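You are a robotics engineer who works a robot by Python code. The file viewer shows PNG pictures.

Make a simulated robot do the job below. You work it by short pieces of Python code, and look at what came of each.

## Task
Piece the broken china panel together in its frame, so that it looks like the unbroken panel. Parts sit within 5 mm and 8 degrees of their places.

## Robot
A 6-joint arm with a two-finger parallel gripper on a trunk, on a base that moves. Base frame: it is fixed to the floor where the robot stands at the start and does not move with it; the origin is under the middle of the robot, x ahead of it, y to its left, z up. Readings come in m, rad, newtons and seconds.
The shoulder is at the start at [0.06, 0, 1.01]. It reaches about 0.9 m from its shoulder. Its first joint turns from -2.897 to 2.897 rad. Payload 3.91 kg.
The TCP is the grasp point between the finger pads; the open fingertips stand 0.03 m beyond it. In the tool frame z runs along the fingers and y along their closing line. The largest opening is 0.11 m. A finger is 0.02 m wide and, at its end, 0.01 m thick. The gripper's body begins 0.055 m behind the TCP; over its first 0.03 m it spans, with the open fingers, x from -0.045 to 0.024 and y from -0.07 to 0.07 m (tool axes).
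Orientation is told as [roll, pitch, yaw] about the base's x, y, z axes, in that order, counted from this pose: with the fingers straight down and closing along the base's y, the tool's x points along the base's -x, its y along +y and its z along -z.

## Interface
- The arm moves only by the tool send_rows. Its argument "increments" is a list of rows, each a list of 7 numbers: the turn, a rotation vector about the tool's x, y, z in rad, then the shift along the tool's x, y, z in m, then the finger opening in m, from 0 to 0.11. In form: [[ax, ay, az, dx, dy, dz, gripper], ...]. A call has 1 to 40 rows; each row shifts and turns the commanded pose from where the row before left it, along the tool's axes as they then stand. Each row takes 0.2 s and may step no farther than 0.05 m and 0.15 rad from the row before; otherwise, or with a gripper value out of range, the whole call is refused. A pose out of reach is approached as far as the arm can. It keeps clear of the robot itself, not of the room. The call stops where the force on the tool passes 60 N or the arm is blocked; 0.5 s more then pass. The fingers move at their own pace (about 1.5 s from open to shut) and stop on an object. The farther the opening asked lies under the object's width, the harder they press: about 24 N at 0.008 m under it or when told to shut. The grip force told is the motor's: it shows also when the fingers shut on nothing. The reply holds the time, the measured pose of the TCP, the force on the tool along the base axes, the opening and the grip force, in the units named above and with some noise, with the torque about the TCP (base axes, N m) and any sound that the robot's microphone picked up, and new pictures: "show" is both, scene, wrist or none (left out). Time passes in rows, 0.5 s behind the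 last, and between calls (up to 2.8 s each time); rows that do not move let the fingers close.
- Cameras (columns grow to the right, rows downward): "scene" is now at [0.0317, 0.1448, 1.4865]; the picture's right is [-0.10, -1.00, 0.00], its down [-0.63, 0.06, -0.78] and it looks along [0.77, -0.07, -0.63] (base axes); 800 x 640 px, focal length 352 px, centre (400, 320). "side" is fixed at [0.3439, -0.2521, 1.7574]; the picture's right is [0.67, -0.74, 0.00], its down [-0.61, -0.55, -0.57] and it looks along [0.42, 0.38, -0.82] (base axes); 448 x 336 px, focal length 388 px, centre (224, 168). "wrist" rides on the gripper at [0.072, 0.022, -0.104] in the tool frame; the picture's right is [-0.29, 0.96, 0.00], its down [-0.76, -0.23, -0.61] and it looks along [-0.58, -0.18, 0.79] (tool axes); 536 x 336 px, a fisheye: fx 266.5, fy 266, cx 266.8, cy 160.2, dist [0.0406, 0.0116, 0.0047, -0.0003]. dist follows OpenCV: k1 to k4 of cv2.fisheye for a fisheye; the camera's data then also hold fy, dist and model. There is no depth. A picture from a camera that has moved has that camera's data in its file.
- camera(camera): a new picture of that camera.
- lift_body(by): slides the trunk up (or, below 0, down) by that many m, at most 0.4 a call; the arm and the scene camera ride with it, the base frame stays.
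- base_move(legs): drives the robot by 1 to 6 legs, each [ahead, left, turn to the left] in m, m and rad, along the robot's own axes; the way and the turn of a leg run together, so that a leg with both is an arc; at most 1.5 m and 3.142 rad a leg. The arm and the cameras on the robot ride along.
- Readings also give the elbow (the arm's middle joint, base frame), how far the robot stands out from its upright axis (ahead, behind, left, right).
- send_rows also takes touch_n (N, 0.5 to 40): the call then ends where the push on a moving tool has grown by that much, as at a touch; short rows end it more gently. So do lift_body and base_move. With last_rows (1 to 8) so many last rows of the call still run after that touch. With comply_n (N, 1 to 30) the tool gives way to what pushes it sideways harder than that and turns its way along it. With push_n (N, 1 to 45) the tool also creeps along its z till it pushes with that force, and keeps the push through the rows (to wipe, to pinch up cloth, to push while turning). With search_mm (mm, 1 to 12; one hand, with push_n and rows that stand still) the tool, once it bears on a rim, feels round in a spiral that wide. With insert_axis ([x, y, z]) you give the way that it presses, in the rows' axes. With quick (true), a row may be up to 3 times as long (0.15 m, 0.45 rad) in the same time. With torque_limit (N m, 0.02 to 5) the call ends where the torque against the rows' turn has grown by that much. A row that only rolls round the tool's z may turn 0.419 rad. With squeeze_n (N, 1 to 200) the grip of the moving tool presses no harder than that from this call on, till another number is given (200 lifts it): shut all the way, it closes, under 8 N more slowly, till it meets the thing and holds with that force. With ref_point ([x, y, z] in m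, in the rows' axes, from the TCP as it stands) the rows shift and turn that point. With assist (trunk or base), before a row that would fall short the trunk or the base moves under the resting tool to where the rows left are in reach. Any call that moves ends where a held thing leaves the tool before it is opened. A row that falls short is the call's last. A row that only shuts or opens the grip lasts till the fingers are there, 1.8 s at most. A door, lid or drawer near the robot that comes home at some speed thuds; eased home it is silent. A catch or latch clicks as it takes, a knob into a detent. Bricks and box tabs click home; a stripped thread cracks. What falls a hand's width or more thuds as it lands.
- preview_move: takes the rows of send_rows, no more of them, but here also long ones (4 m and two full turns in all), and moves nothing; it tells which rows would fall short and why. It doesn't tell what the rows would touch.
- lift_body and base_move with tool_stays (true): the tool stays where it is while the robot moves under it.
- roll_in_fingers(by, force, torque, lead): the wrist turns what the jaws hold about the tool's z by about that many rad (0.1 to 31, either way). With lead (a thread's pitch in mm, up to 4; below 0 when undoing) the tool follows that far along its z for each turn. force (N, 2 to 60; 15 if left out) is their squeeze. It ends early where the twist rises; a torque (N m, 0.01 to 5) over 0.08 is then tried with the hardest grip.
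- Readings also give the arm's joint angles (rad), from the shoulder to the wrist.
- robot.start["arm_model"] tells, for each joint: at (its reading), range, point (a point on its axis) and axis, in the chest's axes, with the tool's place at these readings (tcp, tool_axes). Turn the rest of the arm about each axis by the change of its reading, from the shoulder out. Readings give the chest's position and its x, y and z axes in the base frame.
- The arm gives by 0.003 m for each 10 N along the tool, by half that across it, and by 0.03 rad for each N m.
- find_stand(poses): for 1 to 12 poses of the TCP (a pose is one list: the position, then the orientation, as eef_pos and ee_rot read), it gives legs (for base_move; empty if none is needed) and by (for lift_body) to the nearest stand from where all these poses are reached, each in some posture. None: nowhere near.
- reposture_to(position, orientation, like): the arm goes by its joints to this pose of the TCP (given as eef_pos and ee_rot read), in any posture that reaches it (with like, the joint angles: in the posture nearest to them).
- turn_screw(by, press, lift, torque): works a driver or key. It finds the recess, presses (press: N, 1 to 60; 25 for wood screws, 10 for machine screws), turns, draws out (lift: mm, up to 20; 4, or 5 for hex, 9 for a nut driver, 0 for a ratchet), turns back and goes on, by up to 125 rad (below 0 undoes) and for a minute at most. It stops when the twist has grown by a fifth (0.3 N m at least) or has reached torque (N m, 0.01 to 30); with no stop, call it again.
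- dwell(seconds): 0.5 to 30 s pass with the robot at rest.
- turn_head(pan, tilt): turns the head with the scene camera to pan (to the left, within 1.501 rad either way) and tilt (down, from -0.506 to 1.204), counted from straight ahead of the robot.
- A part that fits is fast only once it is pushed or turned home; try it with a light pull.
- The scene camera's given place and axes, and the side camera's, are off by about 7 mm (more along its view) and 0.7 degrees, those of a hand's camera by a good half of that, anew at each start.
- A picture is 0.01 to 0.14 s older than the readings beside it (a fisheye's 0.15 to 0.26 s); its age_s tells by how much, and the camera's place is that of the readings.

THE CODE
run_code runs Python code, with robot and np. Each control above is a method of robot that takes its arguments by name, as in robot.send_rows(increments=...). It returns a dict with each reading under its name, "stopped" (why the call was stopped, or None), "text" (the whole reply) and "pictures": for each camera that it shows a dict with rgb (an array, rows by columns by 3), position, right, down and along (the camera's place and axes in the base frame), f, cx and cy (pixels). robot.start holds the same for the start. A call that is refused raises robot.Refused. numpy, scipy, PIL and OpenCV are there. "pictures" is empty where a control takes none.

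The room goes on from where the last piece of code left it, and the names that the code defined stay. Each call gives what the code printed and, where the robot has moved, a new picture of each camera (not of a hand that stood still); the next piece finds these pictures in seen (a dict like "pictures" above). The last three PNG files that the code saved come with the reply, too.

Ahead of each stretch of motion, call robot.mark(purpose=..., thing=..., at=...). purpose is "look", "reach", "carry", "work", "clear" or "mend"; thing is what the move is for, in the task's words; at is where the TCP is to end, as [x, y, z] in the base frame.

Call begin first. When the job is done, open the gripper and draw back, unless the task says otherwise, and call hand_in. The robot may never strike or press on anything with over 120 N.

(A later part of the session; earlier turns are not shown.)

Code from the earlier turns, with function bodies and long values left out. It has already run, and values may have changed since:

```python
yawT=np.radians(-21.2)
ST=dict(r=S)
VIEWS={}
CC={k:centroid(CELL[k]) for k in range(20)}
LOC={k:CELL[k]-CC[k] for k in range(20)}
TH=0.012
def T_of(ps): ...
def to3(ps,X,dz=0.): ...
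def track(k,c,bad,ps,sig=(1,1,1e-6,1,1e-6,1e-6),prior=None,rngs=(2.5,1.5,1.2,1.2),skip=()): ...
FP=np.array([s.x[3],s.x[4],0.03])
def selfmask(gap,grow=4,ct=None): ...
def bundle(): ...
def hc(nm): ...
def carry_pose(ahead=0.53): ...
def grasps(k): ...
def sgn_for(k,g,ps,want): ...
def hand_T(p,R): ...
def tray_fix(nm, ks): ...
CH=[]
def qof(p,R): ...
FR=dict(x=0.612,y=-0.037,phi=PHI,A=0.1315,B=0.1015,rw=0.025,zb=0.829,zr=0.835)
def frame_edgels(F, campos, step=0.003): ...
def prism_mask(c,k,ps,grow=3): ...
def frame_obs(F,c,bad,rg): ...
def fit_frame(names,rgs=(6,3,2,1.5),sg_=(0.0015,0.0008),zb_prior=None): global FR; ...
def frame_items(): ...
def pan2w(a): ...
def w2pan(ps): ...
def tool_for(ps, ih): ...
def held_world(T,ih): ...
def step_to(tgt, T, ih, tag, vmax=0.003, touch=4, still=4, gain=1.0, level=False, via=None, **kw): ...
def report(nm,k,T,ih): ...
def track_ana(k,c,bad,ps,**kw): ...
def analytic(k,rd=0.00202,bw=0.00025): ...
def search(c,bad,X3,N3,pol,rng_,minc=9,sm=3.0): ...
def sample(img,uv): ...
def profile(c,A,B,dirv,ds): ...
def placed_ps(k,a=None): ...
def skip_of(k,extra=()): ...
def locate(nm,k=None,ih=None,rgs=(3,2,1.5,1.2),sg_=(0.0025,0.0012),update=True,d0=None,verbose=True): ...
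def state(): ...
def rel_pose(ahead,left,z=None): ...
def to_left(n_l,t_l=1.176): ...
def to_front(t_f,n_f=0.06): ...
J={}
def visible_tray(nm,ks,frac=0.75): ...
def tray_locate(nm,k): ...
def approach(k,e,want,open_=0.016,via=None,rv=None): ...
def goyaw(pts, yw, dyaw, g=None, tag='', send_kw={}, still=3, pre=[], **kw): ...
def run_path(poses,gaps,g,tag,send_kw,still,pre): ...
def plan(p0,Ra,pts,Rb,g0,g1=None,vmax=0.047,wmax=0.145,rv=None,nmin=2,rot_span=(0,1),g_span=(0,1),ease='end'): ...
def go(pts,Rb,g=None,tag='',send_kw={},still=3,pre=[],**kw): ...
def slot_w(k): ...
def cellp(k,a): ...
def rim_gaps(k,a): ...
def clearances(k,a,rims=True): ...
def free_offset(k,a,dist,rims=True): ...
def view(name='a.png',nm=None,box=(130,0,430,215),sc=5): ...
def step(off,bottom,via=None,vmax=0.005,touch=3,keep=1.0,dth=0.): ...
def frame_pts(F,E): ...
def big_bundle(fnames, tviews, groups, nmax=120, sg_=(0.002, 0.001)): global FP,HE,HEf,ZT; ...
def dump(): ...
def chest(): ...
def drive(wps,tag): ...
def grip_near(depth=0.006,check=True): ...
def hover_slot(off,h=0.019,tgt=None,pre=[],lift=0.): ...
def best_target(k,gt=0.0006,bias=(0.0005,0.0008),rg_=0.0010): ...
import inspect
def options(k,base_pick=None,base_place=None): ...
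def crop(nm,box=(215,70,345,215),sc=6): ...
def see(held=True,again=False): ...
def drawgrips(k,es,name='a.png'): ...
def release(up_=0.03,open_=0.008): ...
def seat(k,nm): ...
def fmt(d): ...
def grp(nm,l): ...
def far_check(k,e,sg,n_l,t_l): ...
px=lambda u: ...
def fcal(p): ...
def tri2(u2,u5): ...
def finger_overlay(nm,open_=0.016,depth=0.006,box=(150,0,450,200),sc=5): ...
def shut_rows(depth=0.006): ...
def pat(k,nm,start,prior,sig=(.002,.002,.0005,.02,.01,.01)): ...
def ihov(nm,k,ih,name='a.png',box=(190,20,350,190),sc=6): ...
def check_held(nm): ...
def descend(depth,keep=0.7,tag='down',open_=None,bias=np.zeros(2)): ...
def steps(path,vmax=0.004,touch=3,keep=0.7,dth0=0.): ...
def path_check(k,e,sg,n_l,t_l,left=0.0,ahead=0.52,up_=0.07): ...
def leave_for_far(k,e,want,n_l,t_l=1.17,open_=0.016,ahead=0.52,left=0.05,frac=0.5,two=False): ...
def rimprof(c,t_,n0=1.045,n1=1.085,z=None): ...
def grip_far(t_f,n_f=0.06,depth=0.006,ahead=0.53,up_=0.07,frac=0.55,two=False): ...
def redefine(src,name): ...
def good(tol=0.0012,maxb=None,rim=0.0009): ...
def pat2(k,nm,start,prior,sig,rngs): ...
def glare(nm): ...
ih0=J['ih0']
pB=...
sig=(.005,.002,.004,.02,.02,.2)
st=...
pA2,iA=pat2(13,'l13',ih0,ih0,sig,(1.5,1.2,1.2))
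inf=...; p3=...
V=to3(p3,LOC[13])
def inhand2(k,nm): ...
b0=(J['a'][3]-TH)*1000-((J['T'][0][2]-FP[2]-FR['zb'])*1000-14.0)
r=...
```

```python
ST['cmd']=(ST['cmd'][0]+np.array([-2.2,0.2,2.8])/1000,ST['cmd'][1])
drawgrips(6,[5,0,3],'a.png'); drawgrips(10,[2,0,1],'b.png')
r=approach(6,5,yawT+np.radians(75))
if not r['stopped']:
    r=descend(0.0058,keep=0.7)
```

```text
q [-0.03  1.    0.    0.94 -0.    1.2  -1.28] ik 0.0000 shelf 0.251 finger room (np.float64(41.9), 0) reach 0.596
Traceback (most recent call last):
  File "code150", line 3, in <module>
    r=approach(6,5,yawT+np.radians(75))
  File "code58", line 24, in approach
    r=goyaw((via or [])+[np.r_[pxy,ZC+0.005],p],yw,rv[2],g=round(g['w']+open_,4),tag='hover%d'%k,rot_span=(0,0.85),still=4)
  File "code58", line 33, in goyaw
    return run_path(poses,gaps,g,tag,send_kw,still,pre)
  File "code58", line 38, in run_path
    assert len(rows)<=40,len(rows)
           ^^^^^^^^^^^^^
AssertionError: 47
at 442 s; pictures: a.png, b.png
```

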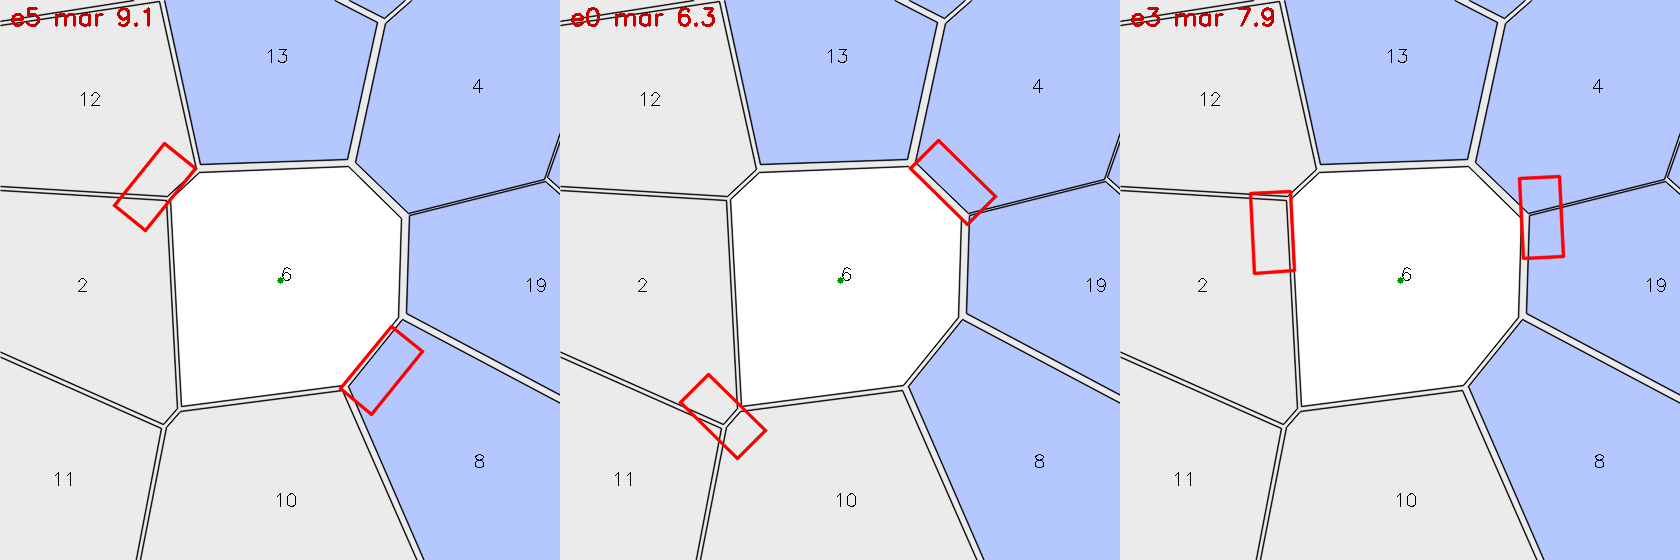

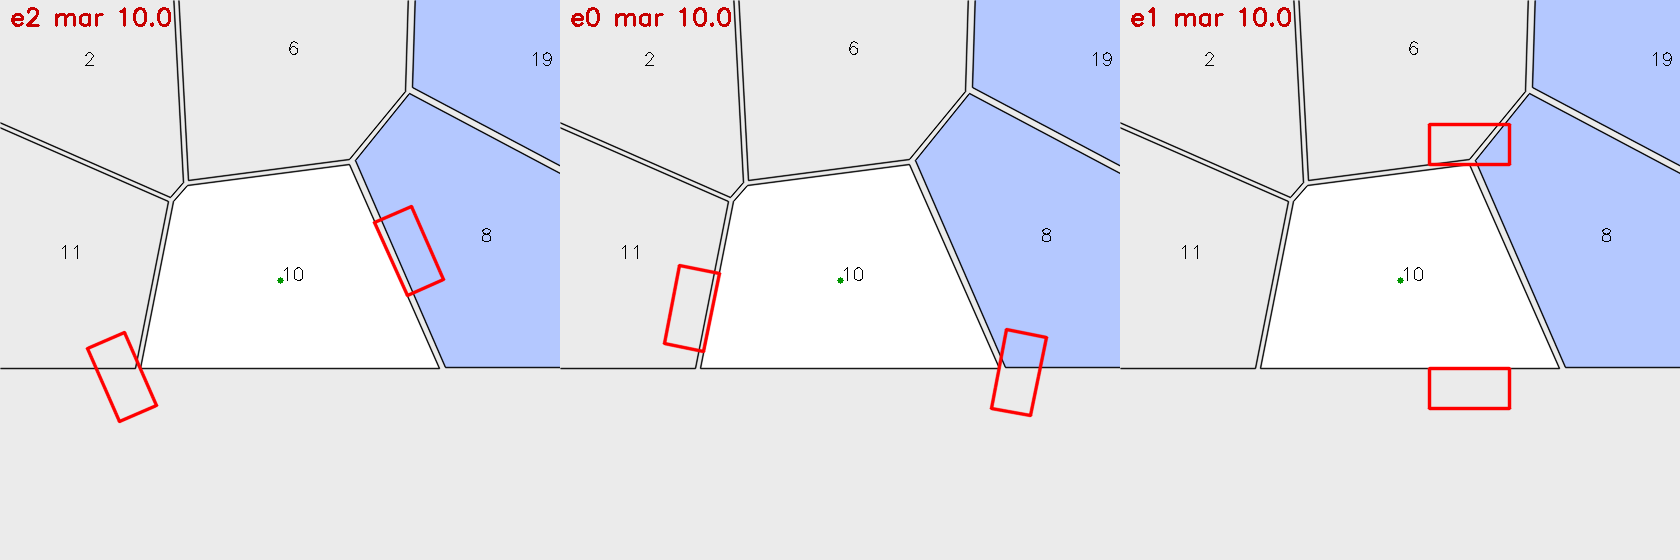

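```python
src=inspect.getsource(plan).replace("        if np.diff(f).max()*s[-1]<=vmax","""        if np.linalg.norm(rv)>1.5:
            u0,u1=(np.interp(rot_span[0],f,x) if rot_span[0]>0 else 0),min(0.92,np.interp(min(rot_span[1]+0.13,1),f,x)); mm=(m-u0)/(u1-u0); w_=np.clip(np.minimum(mm/0.12,(1-mm)/0.18),0,1)+1e-12; fr=np.r_[0,np.cumsum(w_)]/w_.sum()
        if np.diff(f).max()*s[-1]<=vmax""")
redefine(src,'plan'); print(ST['g'],ST['r']['finger_gap'])
r=approach(6,5,yawT+np.radians(75))
if not r['stopped']:
    r=descend(0.0058,keep=0.7)
```

```text
0.0788 0.0598
q [-0.03  1.    0.    0.94 -0.    1.2  -1.28] ik 0.0000 shelf 0.251 finger room (np.float64(41.9), 0) reach 0.596
t 450.4 stop None pos [0.9437, 0.3249, 0.8789] rot [0.001, 0.009, 0.92] F [0.4, 0.1, -1.0] gap 0.0793 grip 0.0 q [-0.026, 1.004, 0.0, 0.93, -0.007, 1.211, -1.265]
   ['mean force: [-0.11, 0.34, 0.21]', "joints allow a turn about the tool's z of: [4.189, -1.745]"]
   rows 38 told-cmd mm [ 1.05 -1.12 -1.43] mrad [-5.5  7.7 -9.2] dq [-819.   38.  -27. 2862. 2387.  573.] qerr [ -1.5   8.8 -12.4  -8.3   9.1  13.6]
tray h6 [6, 12] cc 0.92 [-0.5 -3.3  0.2 -0.4 -0.7  1. ] res 0.07
shard vs map [-0.07 -0.01 -0.09  1.05 -0.8  -0.86] res 0.11
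step [ -1.37   1.36 -15.7 ] 9.7
t 452.2 stop None pos [0.9415, 0.3256, 0.8611] rot [0.001, 0.007, 0.928] F [0.1, -0.8, -0.5] gap 0.0793 grip 0.1 q [-0.028, 1.021, 0.0, 0.948, -0.009, 1.176, -1.271]
   ['mean force: [-0.2, -0.07, -0.02]', "joints allow a turn about the tool's z of: [4.189, -1.745]"]
   rows 8 told-cmd mm [ 2.06 -3.55 -2.44] mrad [ -4.8   6.8 -13.1] dq [ -1.  17.  19.  -0. -36.  -8.] qerr [  2.1  14.6 -20.8  -7.3  11.   13.8]
tray g6 [6, 12] cc 0.98 [ 2.3 -0.9 -0.8  1.7  0.6  0. ] res 0.04
in hand 6 cc 0.98 rms 0.07 n 788 depth 5.91 vs guess [0.86 0.35 0.11 3.27] tilt [ -2.2 -10.1] sd [0.08 0.05 0.14 1.38 2.8  2.74]
at 452 s; pictures: scene, wrist, side
```

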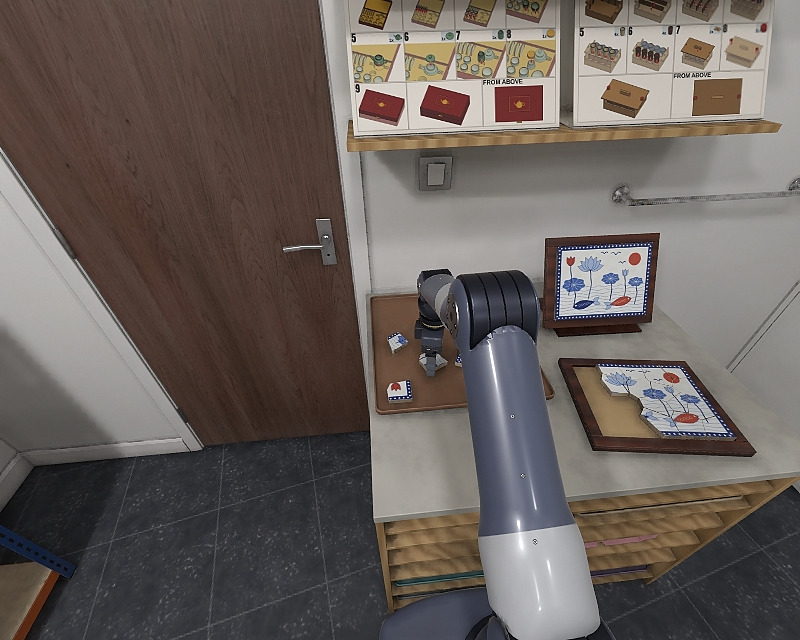

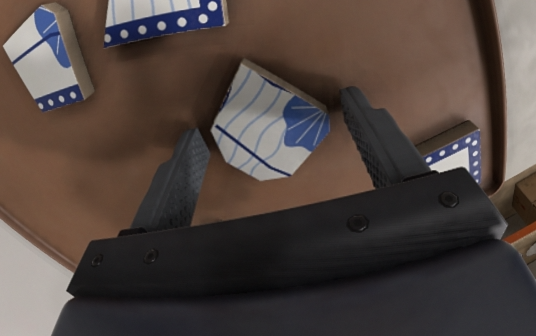

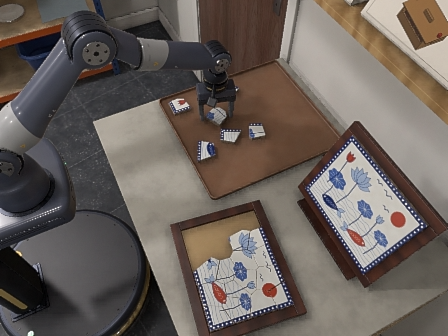

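```python
ok=grip_near(0.0058)
if ok:
    tg=best_target(6); off=free_offset(6,tg,0.006); print(off)
    r=hover_slot(off,h=0.019,tgt=tg,lift=1)
    view()
```

```text
t 454.1 stop None pos [0.9412, 0.3255, 0.8822] rot [0.005, 0.011, 0.937] F [0.8, 0.0, -0.9] gap 0.062 grip 24.3 q [-0.028, 0.991, 0.0, 0.939, -0.009, 1.216, -1.281]
   ["joints allow a turn about the tool's z of: [4.189, -1.745]"]
   rows 6 told-cmd mm [ 0.15 -2.25 -0.91] mrad [-6.9  8.2 -2.7] dq [ -0. -28. -12.   0.  40.  -0.] qerr [  0.3   6.7 -10.   -9.8   8.7   5.8]
in hand 6 cc 0.95 rms 0.13 n 713 depth 6.16 vs guess [ 0.27 -0.    0.26 -5.32] tilt [ 0.8 -7.8] sd [0.11 0.05 0.19 1.7  3.16 3.32]
  by pattern: depth 5.74 minus outline fit [ 0.3  -0.03 -0.42 -0.05 -4.58 -3.65] res 0.07 0.07
[-0.00519615 -0.003     ]
target [ 1.3  1.1 -0.3] {4: 0.3, 19: 0.6, 8: 0.8, 13: 0.7} hover {4: 6.1, 19: 5.7, 8: 3.0, 13: 3.5}
t 459.9 stop None pos [0.624, 0.024, 0.8873] rot [-0.001, -0.002, -1.201] F [0.3, -0.2, -1.4] gap 0.062 grip 23.5 q [0.752, 0.888, 0.0, 1.117, -0.003, 1.131, 0.077]
   ['mean force: [0.2, 0.09, -0.91]', "joints allow a turn about the tool's z of: [2.793, -2.967]"]
   rows 25 told-cmd mm [0.47 0.43 1.16] mrad [-2.3  2.9 -3.7] dq [ 786.  -93.  164.   -0.  -72. 1353.] qerr [-2.4 -2.5  0.9 -4.   0.8  7.8]
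  !! in-hand pose changed: loose fit
in hand change [ 0.55  0.   -3.23  3.83  2.47 32.34] res 0.07/0.06 n 633 depth 2.72
locate s6_0 [-1.4  1.3 -0.4 -1.1 -0.9  0.9] sd [0.2  0.29 0.05] frame pts 195 shards [5, 4, 19, 17, 8, 18, 13] res 0.05  17 moved [0.0, 0.4, 0.9] (sd 0.12 n 220) 18 moved [-0.1, 0.4, -0.4] (sd 0.15 n 220)
held-target [-4.83 -3.19  1.2 ] bottom 15.8 tips 25.1 gaps {4: 5.9, 19: 5.4, 8: 2.7, 13: 3.6} true-told [-1.  -0.1 -1.1] lean [18.  9.]
at 460 s; pictures: scene, wrist, side, a.png
```

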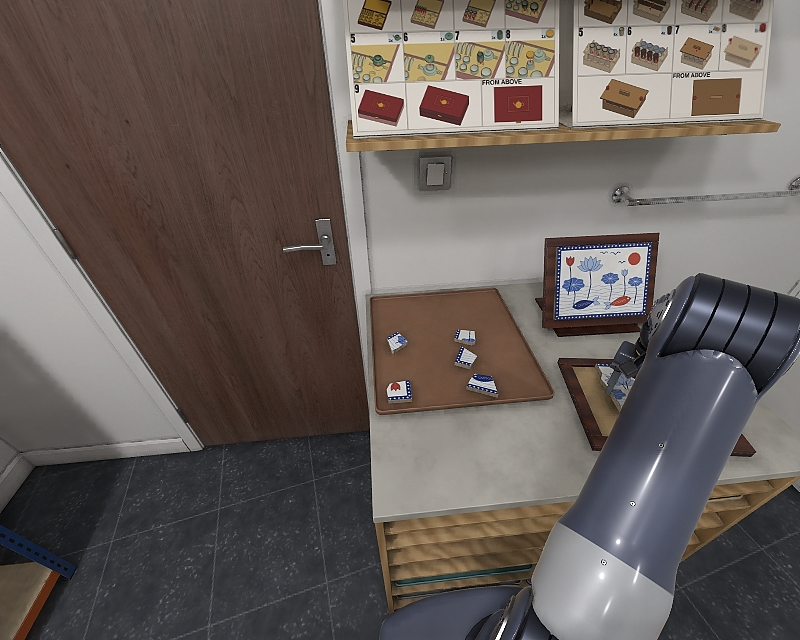

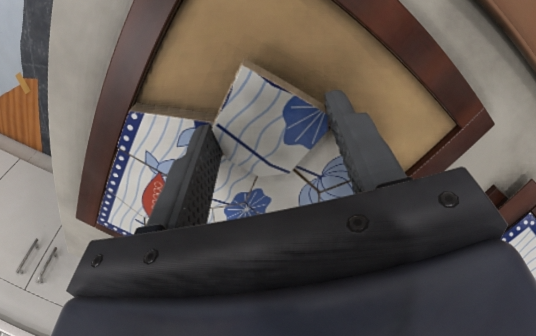

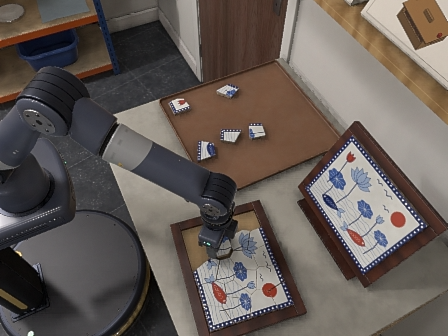

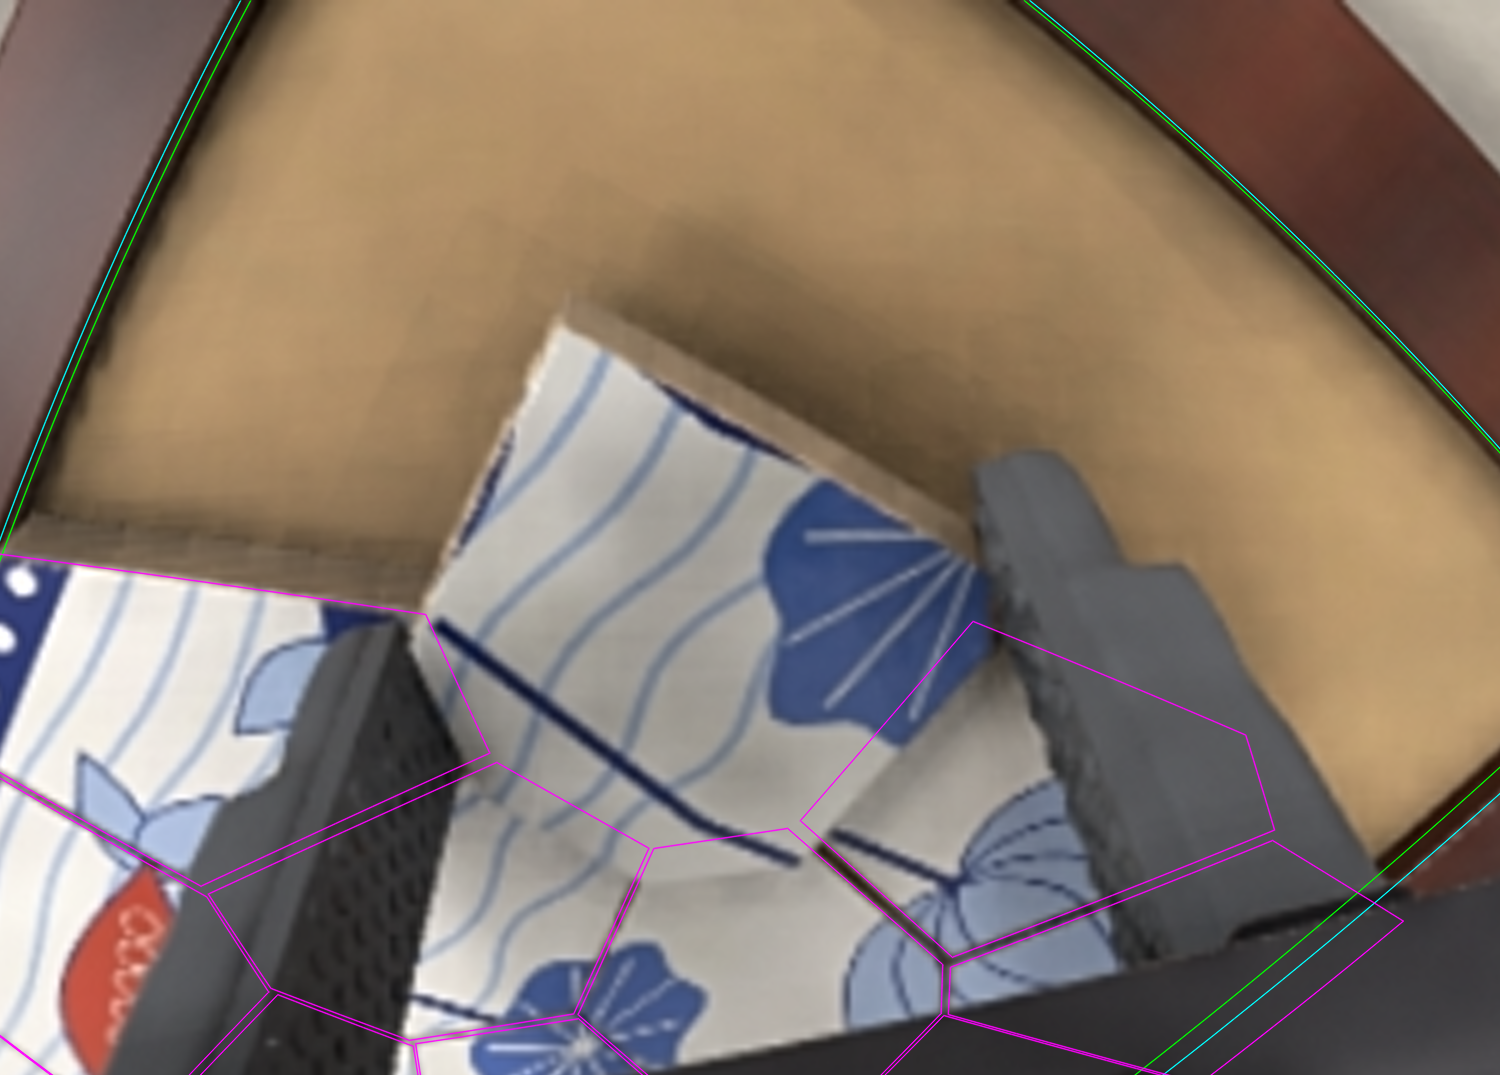

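```python
J['ih0']=J['ih'].copy(); J['nm0']=J['nm']
J['tgt']=best_target(6); print(np.round((J['tgt']-np.r_[CC[6],0])*1000,1),fmt(clearances(6,J['tgt'])))
def b_at(tips=14.0): return (J['a'][3]-TH)*1000-((J['T'][0][2]-FP[2]-FR['zb'])*1000-tips)
b0=b_at(14.2); print(b0)
r=steps([((-4.2,-2.5),b0+4),((-3.2,-1.9),b0),((-0.3,-0.1),b0)],keep=0.8)
```

```text
[ 1.4  1.  -0.4] {4: 0.3, 19: 0.6, 8: 0.9, 13: 0.7}
4.940477678716324
step mm [  0.38  -5.4  -10.68] mrad -2.0
t 461.9 stop None pos [0.6229, 0.0187, 0.877] rot [-0.003, -0.004, -1.21] F [-0.3, -0.2, -1.0] gap 0.062 grip 23.7 q [0.757, 0.915, 0.0, 1.101, -0.003, 1.121, 0.08]
   ['mean force: [-0.19, -0.41, -1.13]', "joints allow a turn about the tool's z of: [2.793, -2.967]"]
   rows 9 told-cmd mm [-0.58  1.13  0.8 ] mrad [ -1.9   2.7 -10.9] dq [  4.  28. -17.  -0. -11.  -2.] qerr [-1.1 -4.5  6.  -3.6 -2.  13.5]
in hand change [-0.   -0.    0.   -0.06  0.08  0.1 ] res 0.07/0.07 n 631 depth 2.73
locate s6_1 [-1.4  1.4 -1.4 -0.2 -0.2  0.4] sd [0.18 0.26 0.05] frame pts 186 shards [4, 19, 17, 8, 18, 13] res 0.04 
held-target [-0.79 -0.5  -7.12] bottom 5.6 tips 14.8 gaps {4: 1.1, 19: 1.3, 8: 1.2, 13: 1.2} true-told [-0.1 -0.2 -0.4] lean [19.  9.]
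at 462 s; pictures: scene, wrist, side
```

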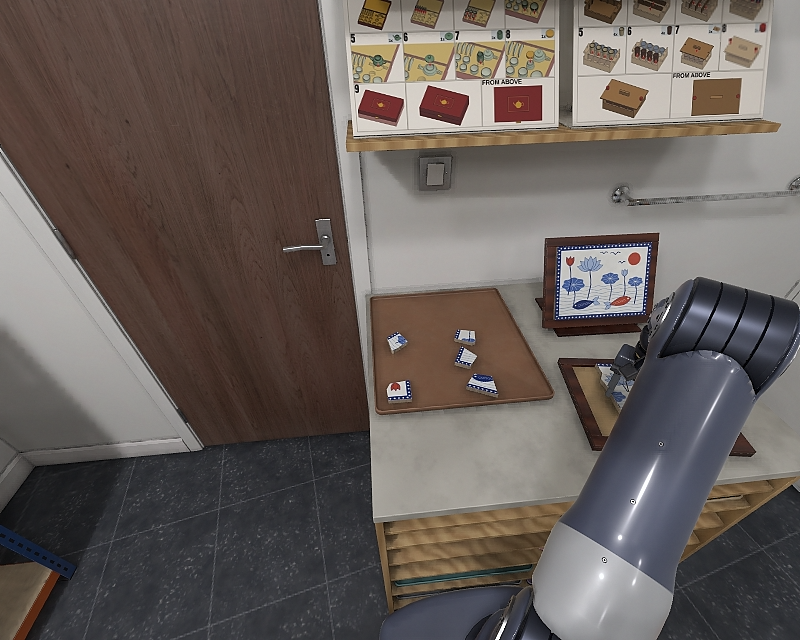

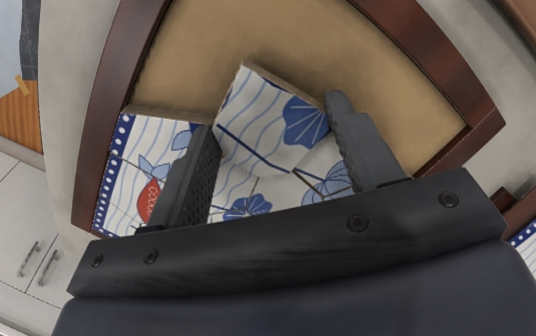

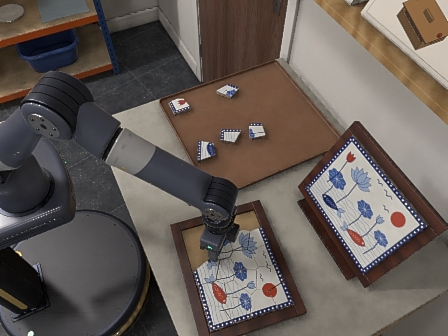

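```python
r=release(); view(); dump()
print([ (c['tag']) for c in CH[-14:]])
```

```text
t 463.9 stop None pos [0.6213, 0.0194, 0.9068] rot [-0.003, -0.002, -1.21] F [0.6, 0.4, 0.0] gap 0.071 grip 0.1 q [0.757, 0.873, 0.0, 1.082, -0.003, 1.185, 0.08]
   ['mean force: [-0.19, -0.03, -0.27]', "joints allow a turn about the tool's z of: [2.793, -2.967]"]
   rows 8 told-cmd mm [-0.9   2.08  0.25] mrad [-2.5  1.8 -8.5] dq [ -0. -42. -22.   0.  64.  -0.] qerr [-1.1 -6.9 12.  -2.9 -6.6 10.7]
locate r6 [-1.6 -0.4 -0.2 -0.1  0.4  0. ] sd [0.23 0.31 0.06] frame pts 195 shards [7, 15, 5, 4, 19, 17, 8, 18, 1, 13, 6] res 0.05  6 moved [-0.1, -0.3, 8.8] (sd 0.12 n 220)
seat: height 0.08 tilt [  7. -10.] sd [0.3 6.5 6.9] res 0.13 n 699
seat: height -0.24 tilt [-1. -0.] sd [0.5 8.6 9.8] res 0.09 n 653
gaps {4: 1.5, 19: 1.6, 8: 1.1, 13: 1.4}
laid: {3: [1.7, 1.1, 1.9], 9: [-0.2, 1.3, -5.3], 14: [-0.1, 1.2, -4.6], 16: [0.4, 0.7, 1.7], 7: [0.6, 1.8, -8.6], 15: [0.8, -0.2, -3.5], 5: [0.7, 0.9, -8.0], 4: [0.9, 0.4, -0.2], 19: [1.0, 0.8, 2.0], 17: [0.6, 1.5, -11.1], 8: [0.6, 0.3, -0.4], 18: [-0.1, 1.3, -12.6], 1: [1.3, 0.8, -3.9], 13: [0.0, 0.6, -5.3], 6: [0.5, 0.2, 1.3]}
['leave', 'hover13', 'down13', 'lift13', 'slot13', 'step13', 'step13', 'open13', 'hover6', 'down6', 'lift6', 'slot6', 'step6', 'open6']
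at 464 s; pictures: scene, wrist, side, a.png
```

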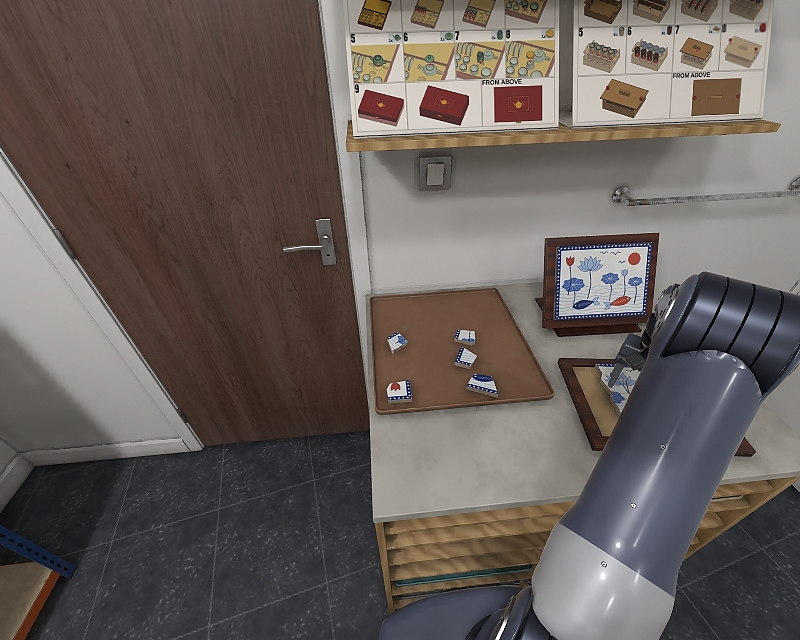

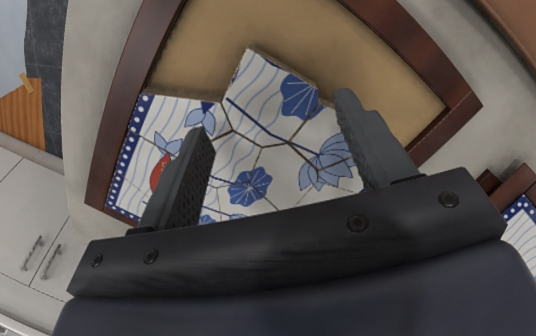

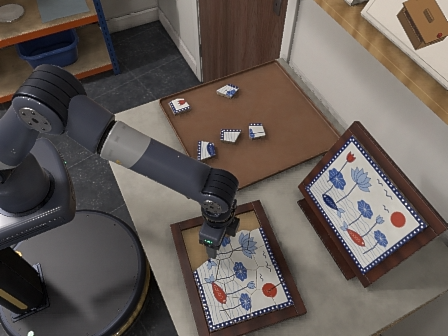

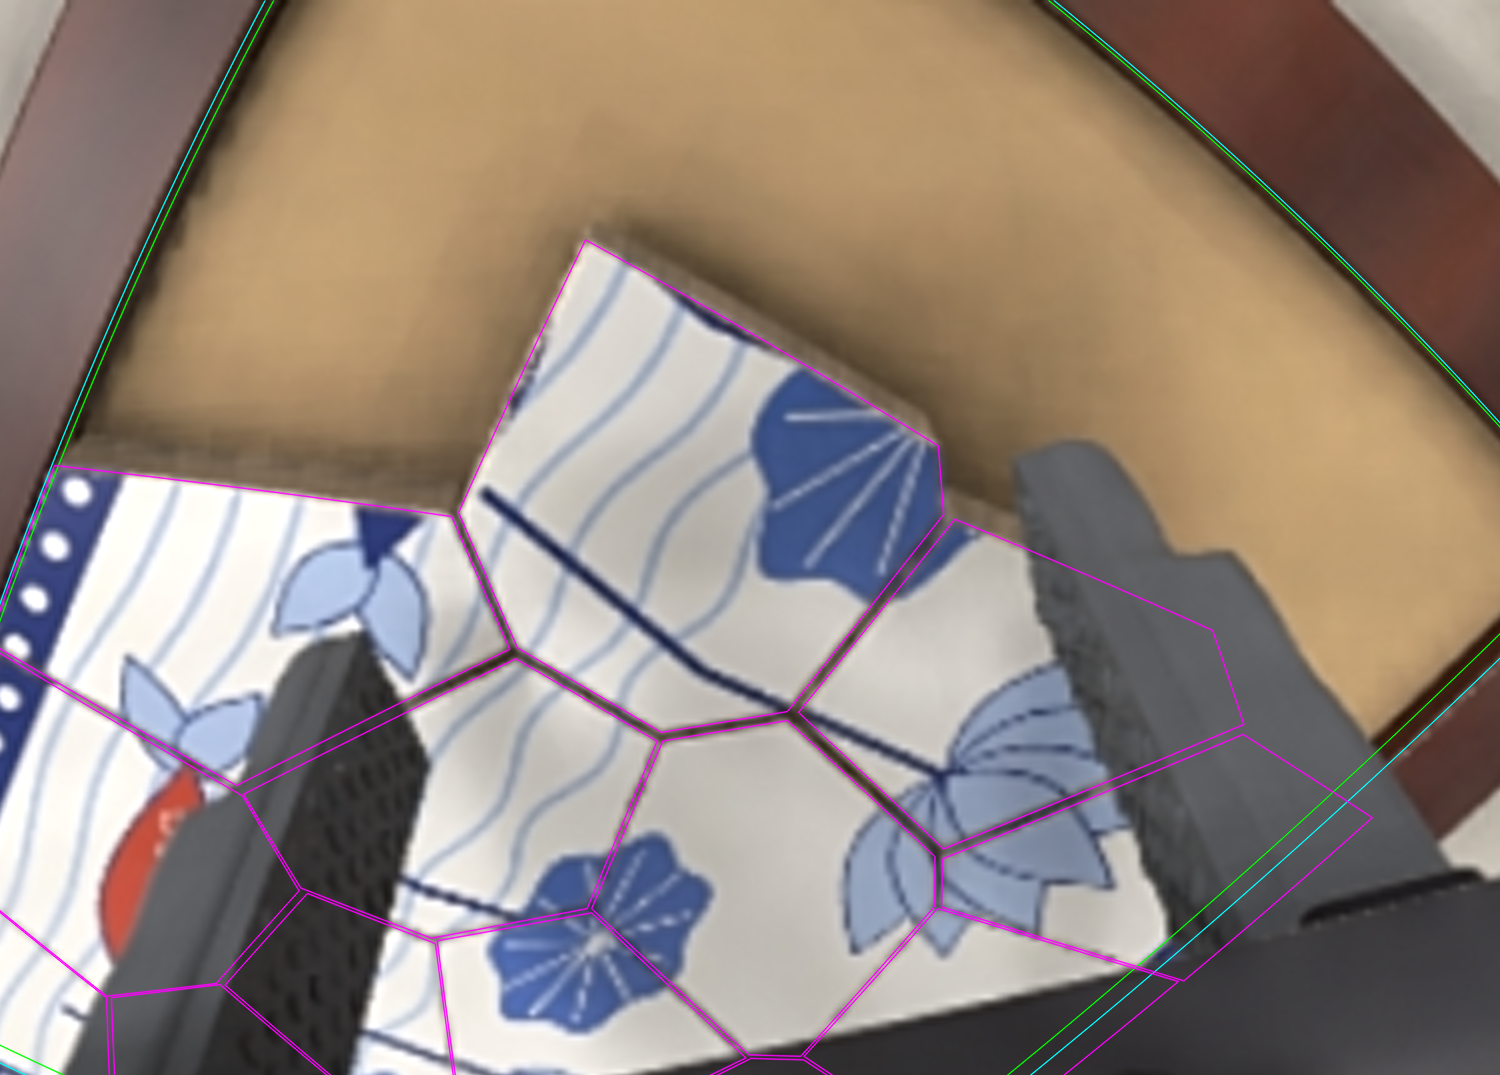

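```python
r=approach(10,2,yawT+np.radians(-3))
if not r['stopped']:
    r=descend(0.0072,keep=0.7)
```

```text
q [ 0.17  0.78  0.    1.35 -0.    1.01 -0.12] ik 0.0000 shelf 0.308 finger room (np.float64(57.8), 11) reach 0.509
t 467.8 stop None pos [0.818, 0.2647, 0.8783] rot [-0.007, 0.005, -0.428] F [0.0, 0.4, 0.2] gap 0.0841 grip 0.1 q [0.168, 0.791, 0.0, 1.337, -0.01, 1.016, -0.108]
   ['mean force: [-0.04, -0.2, -0.01]', "joints allow a turn about the tool's z of: [3.142, -2.793]"]
   rows 15 told-cmd mm [ 0.48 -1.35 -1.43] mrad [ -6.9   8.  -10.3] dq [-589.  -92.  270.   -0. -177. -194.] qerr [ -2.3   6.3  -6.5 -11.8   3.6  18.9]
tray h10 [10] cc 0.70 [-1.2  4.5  1.6  0.  -1.1 -0.1] res 0.06
shard vs map [ 0.    0.01  0.04 -0.81 -3.17  1.46] res 0.10
step [-1.000e-01  1.000e-02 -1.765e+01] 5.0
t 469.7 stop None pos [0.819, 0.2654, 0.8613] rot [-0.01, 0.004, -0.417] F [1.0, -0.2, 0.3] gap 0.0841 grip 0.1 q [0.166, 0.824, 0.0, 1.342, -0.012, 0.979, -0.115]
   ['mean force: [0.34, 0.08, -0.05]', "joints allow a turn about the tool's z of: [3.142, -2.793]"]
   rows 9 told-cmd mm [ 1.89 -2.13 -1.61] mrad [-7.2  8.8 -5.3] dq [  0.  30.  10.  -0. -40.  -5.] qerr [ -2.7  10.2 -13.7 -12.9   7.3  15.2]
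tray g10 [10] cc 0.99 [-0.2  4.3  2.8 -0.2 -1.  -0.7] res 0.03
in hand 10 cc 0.99 rms 0.12 n 713 depth 7.29 vs guess [-1.43  0.63  0.09 -1.02] tilt [ 1.  -2.6] sd [0.06 0.03 0.1  1.42 2.68 2.55]
at 470 s; pictures: scene, wrist, side
```

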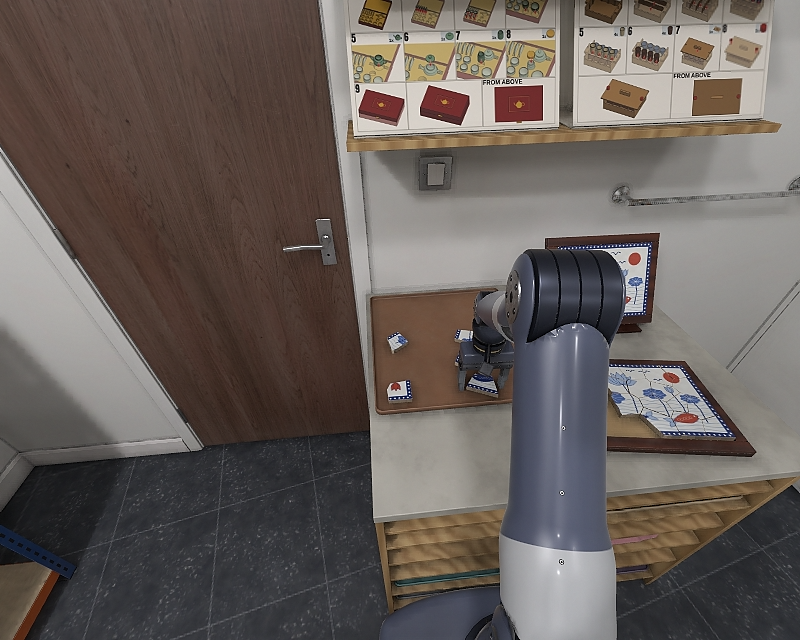

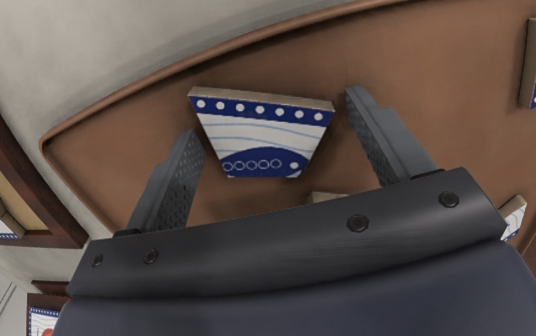

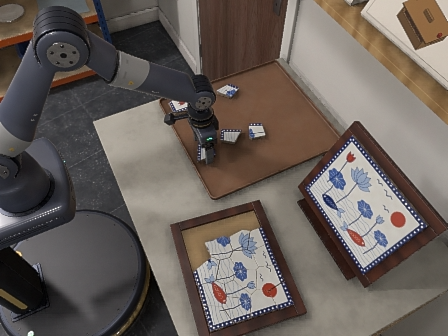

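```python
src=inspect.getsource(hover_slot).replace("still=4,pre=pre,","still=4,pre=pre,vmax=0.038,wmax=0.125,").replace("ease='both' if lift==2 else 'end'","ease='end'")
redefine(src,'hover_slot')
ok=grip_near(0.0072)
if ok:
    tg=best_target(10); off=free_offset(10,tg,0.005,rims=False); print(off)
    r=hover_slot(off,h=0.020,tgt=tg,lift=1)
    view()
```

```text
t 471.7 stop None pos [0.8194, 0.2654, 0.8809] rot [0.0, 0.006, -0.416] F [0.2, 1.1, -1.2] gap 0.0677 grip 24.3 q [0.168, 0.789, 0.0, 1.328, -0.002, 1.028, -0.122]
   ["joints allow a turn about the tool's z of: [3.142, -2.793]"]
   rows 6 told-cmd mm [ 2.2  -0.35 -1.71] mrad [ 1.   5.1 -6.8] dq [ -0. -34. -11.   0.  45.  -0.] qerr [ -2.3   9.6 -11.6  -2.    7.   10.2]
in hand 10 cc 0.95 rms 0.12 n 650 depth 7.09 vs guess [ 0.33  0.   -0.21 -0.98] tilt [-9.2 -3.2] sd [0.08 0.04 0.13 1.79 3.56 2.65]
  by pattern: depth 7.07 minus outline fit [ 0.   -0.01 -0.01  0.94  1.66  0.11] res 0.12 0.11
[-0.0025     -0.00433013]
target [0.9 0.7 0.1] {8: 0.6, 6: 0.6, 'B': 2.6} hover {8: 4.6, 6: 4.5, 'B': -1.7}
t 476.0 stop None pos [0.5674, 0.0557, 0.8885] rot [-0.006, 0.003, -0.116] F [-0.7, 0.5, -1.6] gap 0.0677 grip 24.2 q [0.824, 0.766, 0.0, 1.344, -0.007, 1.026, -1.08]
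   ['mean force: [-0.06, 0.02, -0.9]', "joints allow a turn about the tool's z of: [4.014, -1.92]"]
   rows 18 told-cmd mm [ 0.65 -0.35  1.18] mrad [-6.7  3.6 -6.6] dq [ 660.  -11.   -1.    0.   12. -964.] qerr [-3.3 -2.9  1.  -6.7 -3.  13.3]
in hand change [ 0.03  0.   -0.    0.46  0.96 -0.42] res 0.11/0.11 n 606 depth 7.07
locate s10_0 [ 0.3  1.1 -1.5 -0.4 -1.2 -0.9] sd [0.19 0.18 0.14] frame pts 100 shards [3, 9, 14, 7, 5, 19, 17, 8, 18, 6] res 0.05 
held-target [-1.92 -5.11 -4.21] bottom 21.2 tips 26.1 gaps {8: 4.4, 6: 5.4, 'B': -2.6} true-told [-1.5  0.4 -0. ] lean [-14.   1.]
at 476 s; pictures: scene, wrist, side, a.png
```

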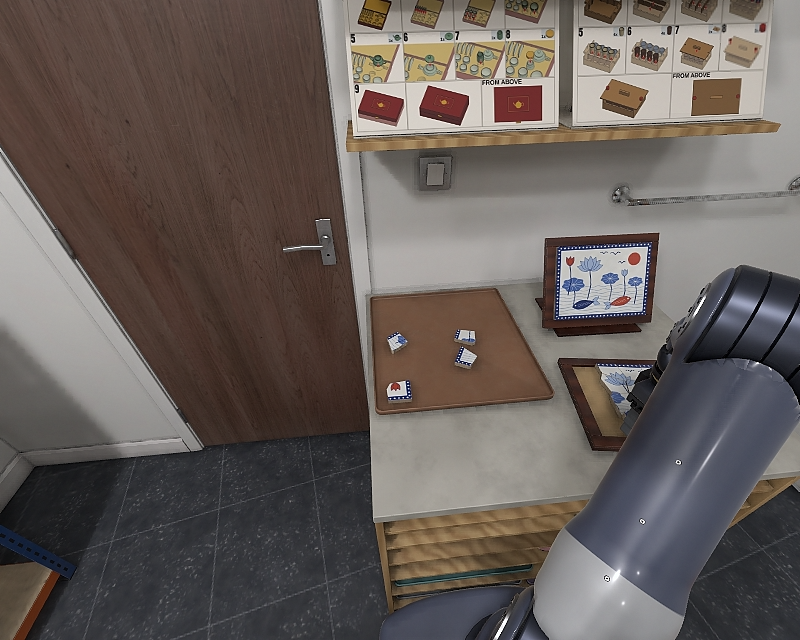

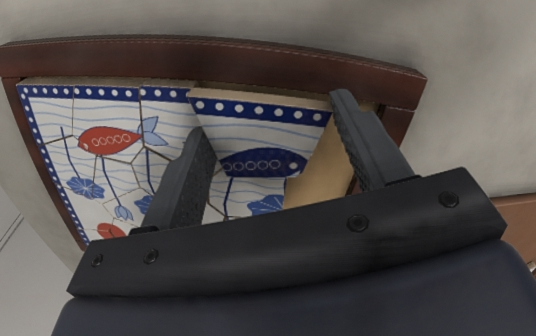

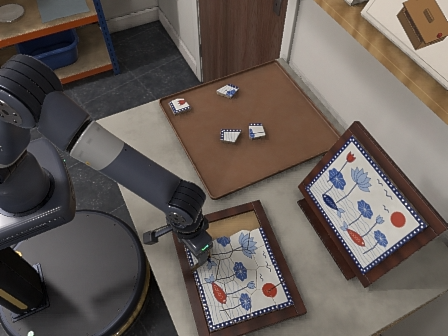

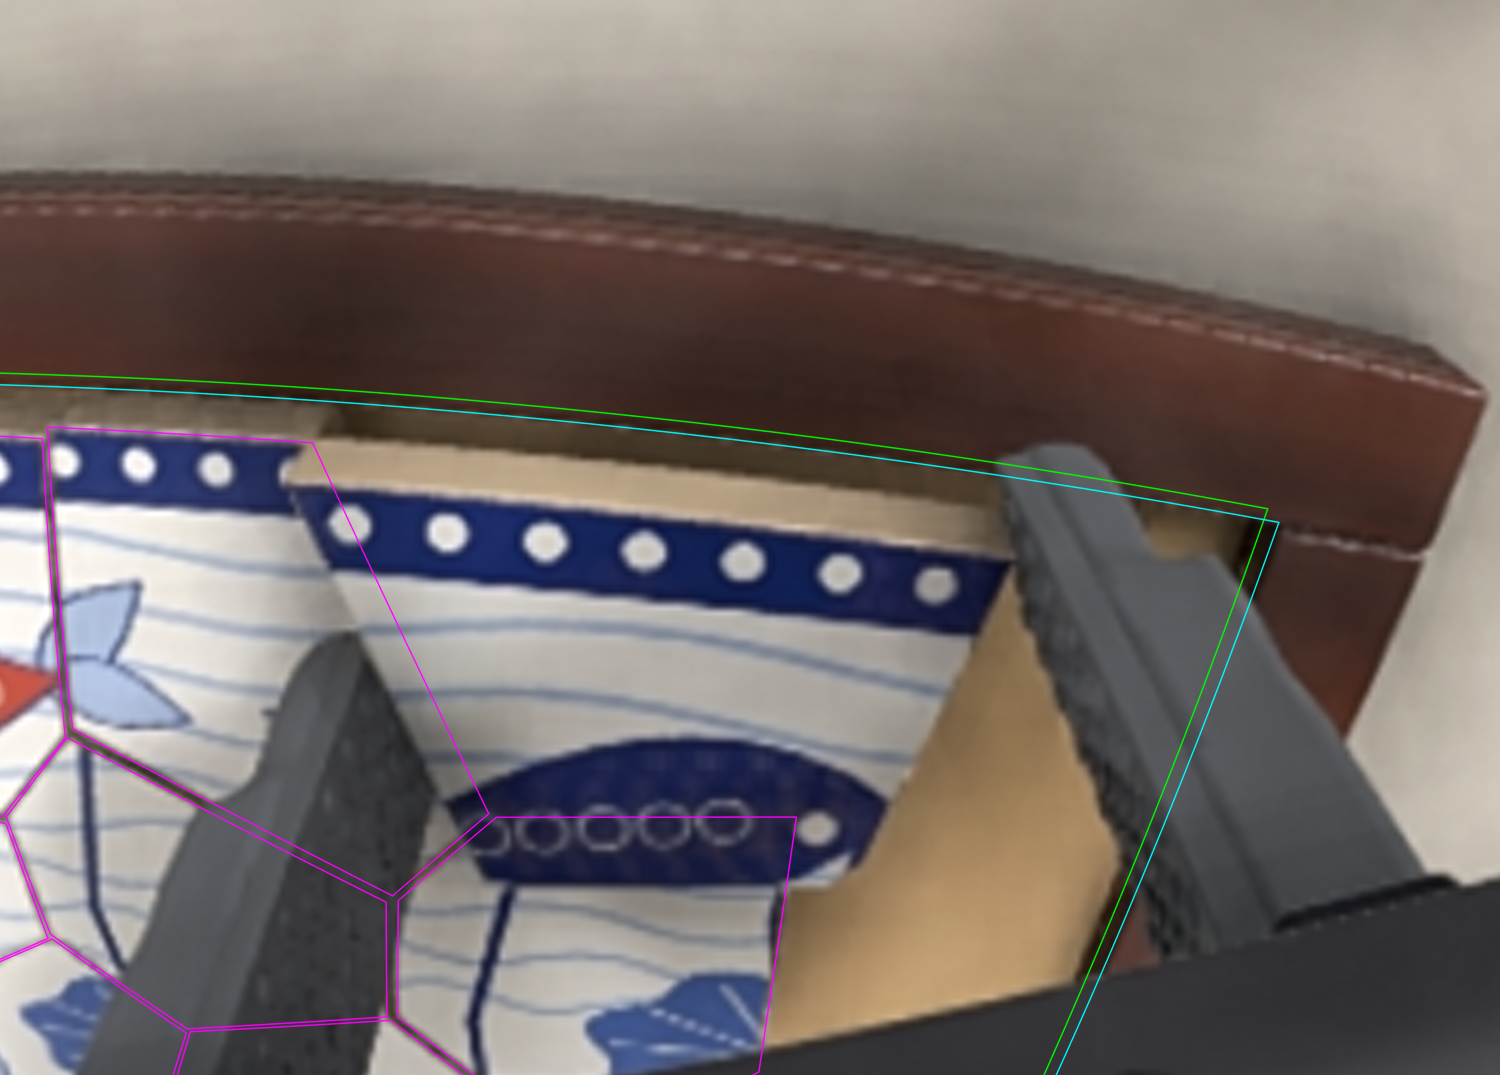

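```python
J['tgt']=best_target(10); b0=b_at(14.0); print(b0)
r=steps([((-2.0,-4.2),b0+4),((-1.6,-3.2),b0),((0,0),b0)],keep=0.8)
if good(tol=0.0010,rim=0.0012): r=release(); view(); dump()
```

```text
9.10652466436068
step mm [  3.66  -4.32 -11.86] mrad 2.7
t 478.2 stop None pos [0.5708, 0.0532, 0.8756] rot [-0.006, 0.003, -0.116] F [-0.3, 0.5, -0.5] gap 0.0677 grip 24.0 q [0.819, 0.799, 0.0, 1.332, -0.007, 1.005, -1.075]
   ['mean force: [-0.66, -0.15, -0.38]', "joints allow a turn about the tool's z of: [4.014, -1.92]"]
   rows 10 told-cmd mm [ 1.56  2.11 -0.32] mrad [-5.6  3.9 -8.9] dq [ -4.  31. -15.  -0. -17.   1.] qerr [-6.7 -4.2  9.1 -6.8 -8.7 19.2]
in hand change [ 0.03  0.   -0.    0.36  0.94 -0.21] res 0.11/0.11 n 604 depth 7.08
locate s10_1 [-0.4  0.3 -2.1 -1.4 -0.6 -0.7] sd [0.18 0.15 0.13] frame pts 84 shards [3, 9, 14, 7, 5, 19, 17, 8, 18, 6] res 0.05  6 moved [-0.0, 0.4, 1.1] (sd 0.18 n 220)
held-target [-1.51  0.51 -3.73] bottom 8.1 tips 13.0 gaps {8: 2.0, 6: 0.2, 'B': 3.1} true-told [-1.4 -0.9  0.2] lean [-15.   2.]
at 478 s; pictures: scene, wrist, side
```

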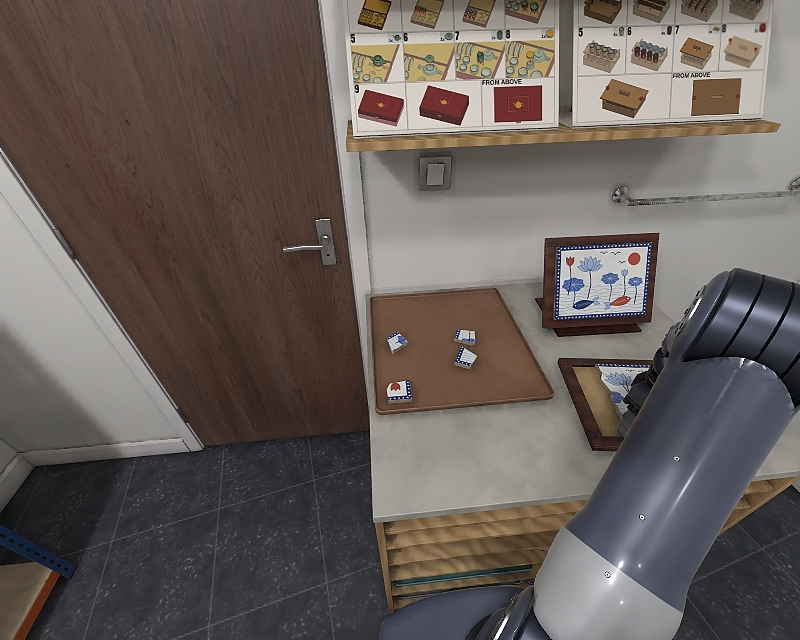

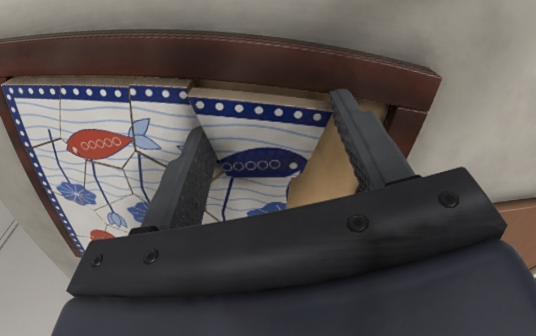

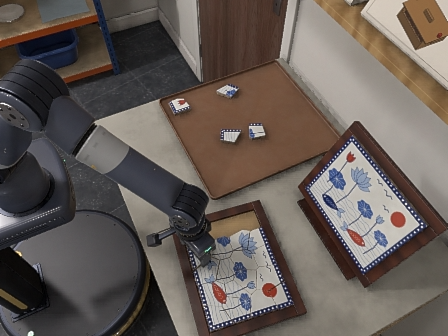

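```python
J['tgt']=best_target(10); print(np.round((J['tgt']-np.r_[CC[10],0])*1000,1))
r=steps([((-1.2,0.2),9.2),((0.1,0),9.1)],keep=1.0,vmax=0.002)
if good(tol=0.0010,rim=0.0012): r=release(); view(); dump()
```

```text
[ 0.9  1.2 -0.3]
step mm [-0.97 -1.35  1.01] mrad 3.5
t 479.6 stop None pos [0.5693, 0.0497, 0.8781] rot [-0.003, 0.004, -0.109] F [0.8, 0.5, -0.6] gap 0.0677 grip 23.6 q [0.824, 0.801, 0.0, 1.319, -0.007, 1.018, -1.086]
   ['mean force: [0.04, 0.59, -0.7]', "joints allow a turn about the tool's z of: [4.014, -1.92]"]
   rows 6 told-cmd mm [ 0.4  -0.25  0.79] mrad [-2.7  3.9 -6.8] dq [ 3.  0. -4.  0.  4. -6.] qerr [-2.4 -1.  -1.1 -5.4  1.  12.1]
in hand change [ 0.03  0.01  0.01  0.39  0.95 -0.15] res 0.11/0.11 n 609 depth 7.09
locate s10_2 [ 0.1 -0.7 -1.8  0.2 -0.5 -0.2] sd [0.21 0.16 0.13] frame pts 93 shards [3, 9, 14, 7, 5, 19, 17, 8, 18, 6] res 0.05  8 moved [0.8, 0.8, 3.5] (sd 0.12 n 220)
held-target [1.15 0.35 1.24] bottom 9.8 tips 14.7 gaps {8: 0.4, 6: 0.5, 'B': 3.4} true-told [-0.4  0.3 -0.2] lean [-12.   2.]
at 480 s; pictures: scene, wrist, side
```

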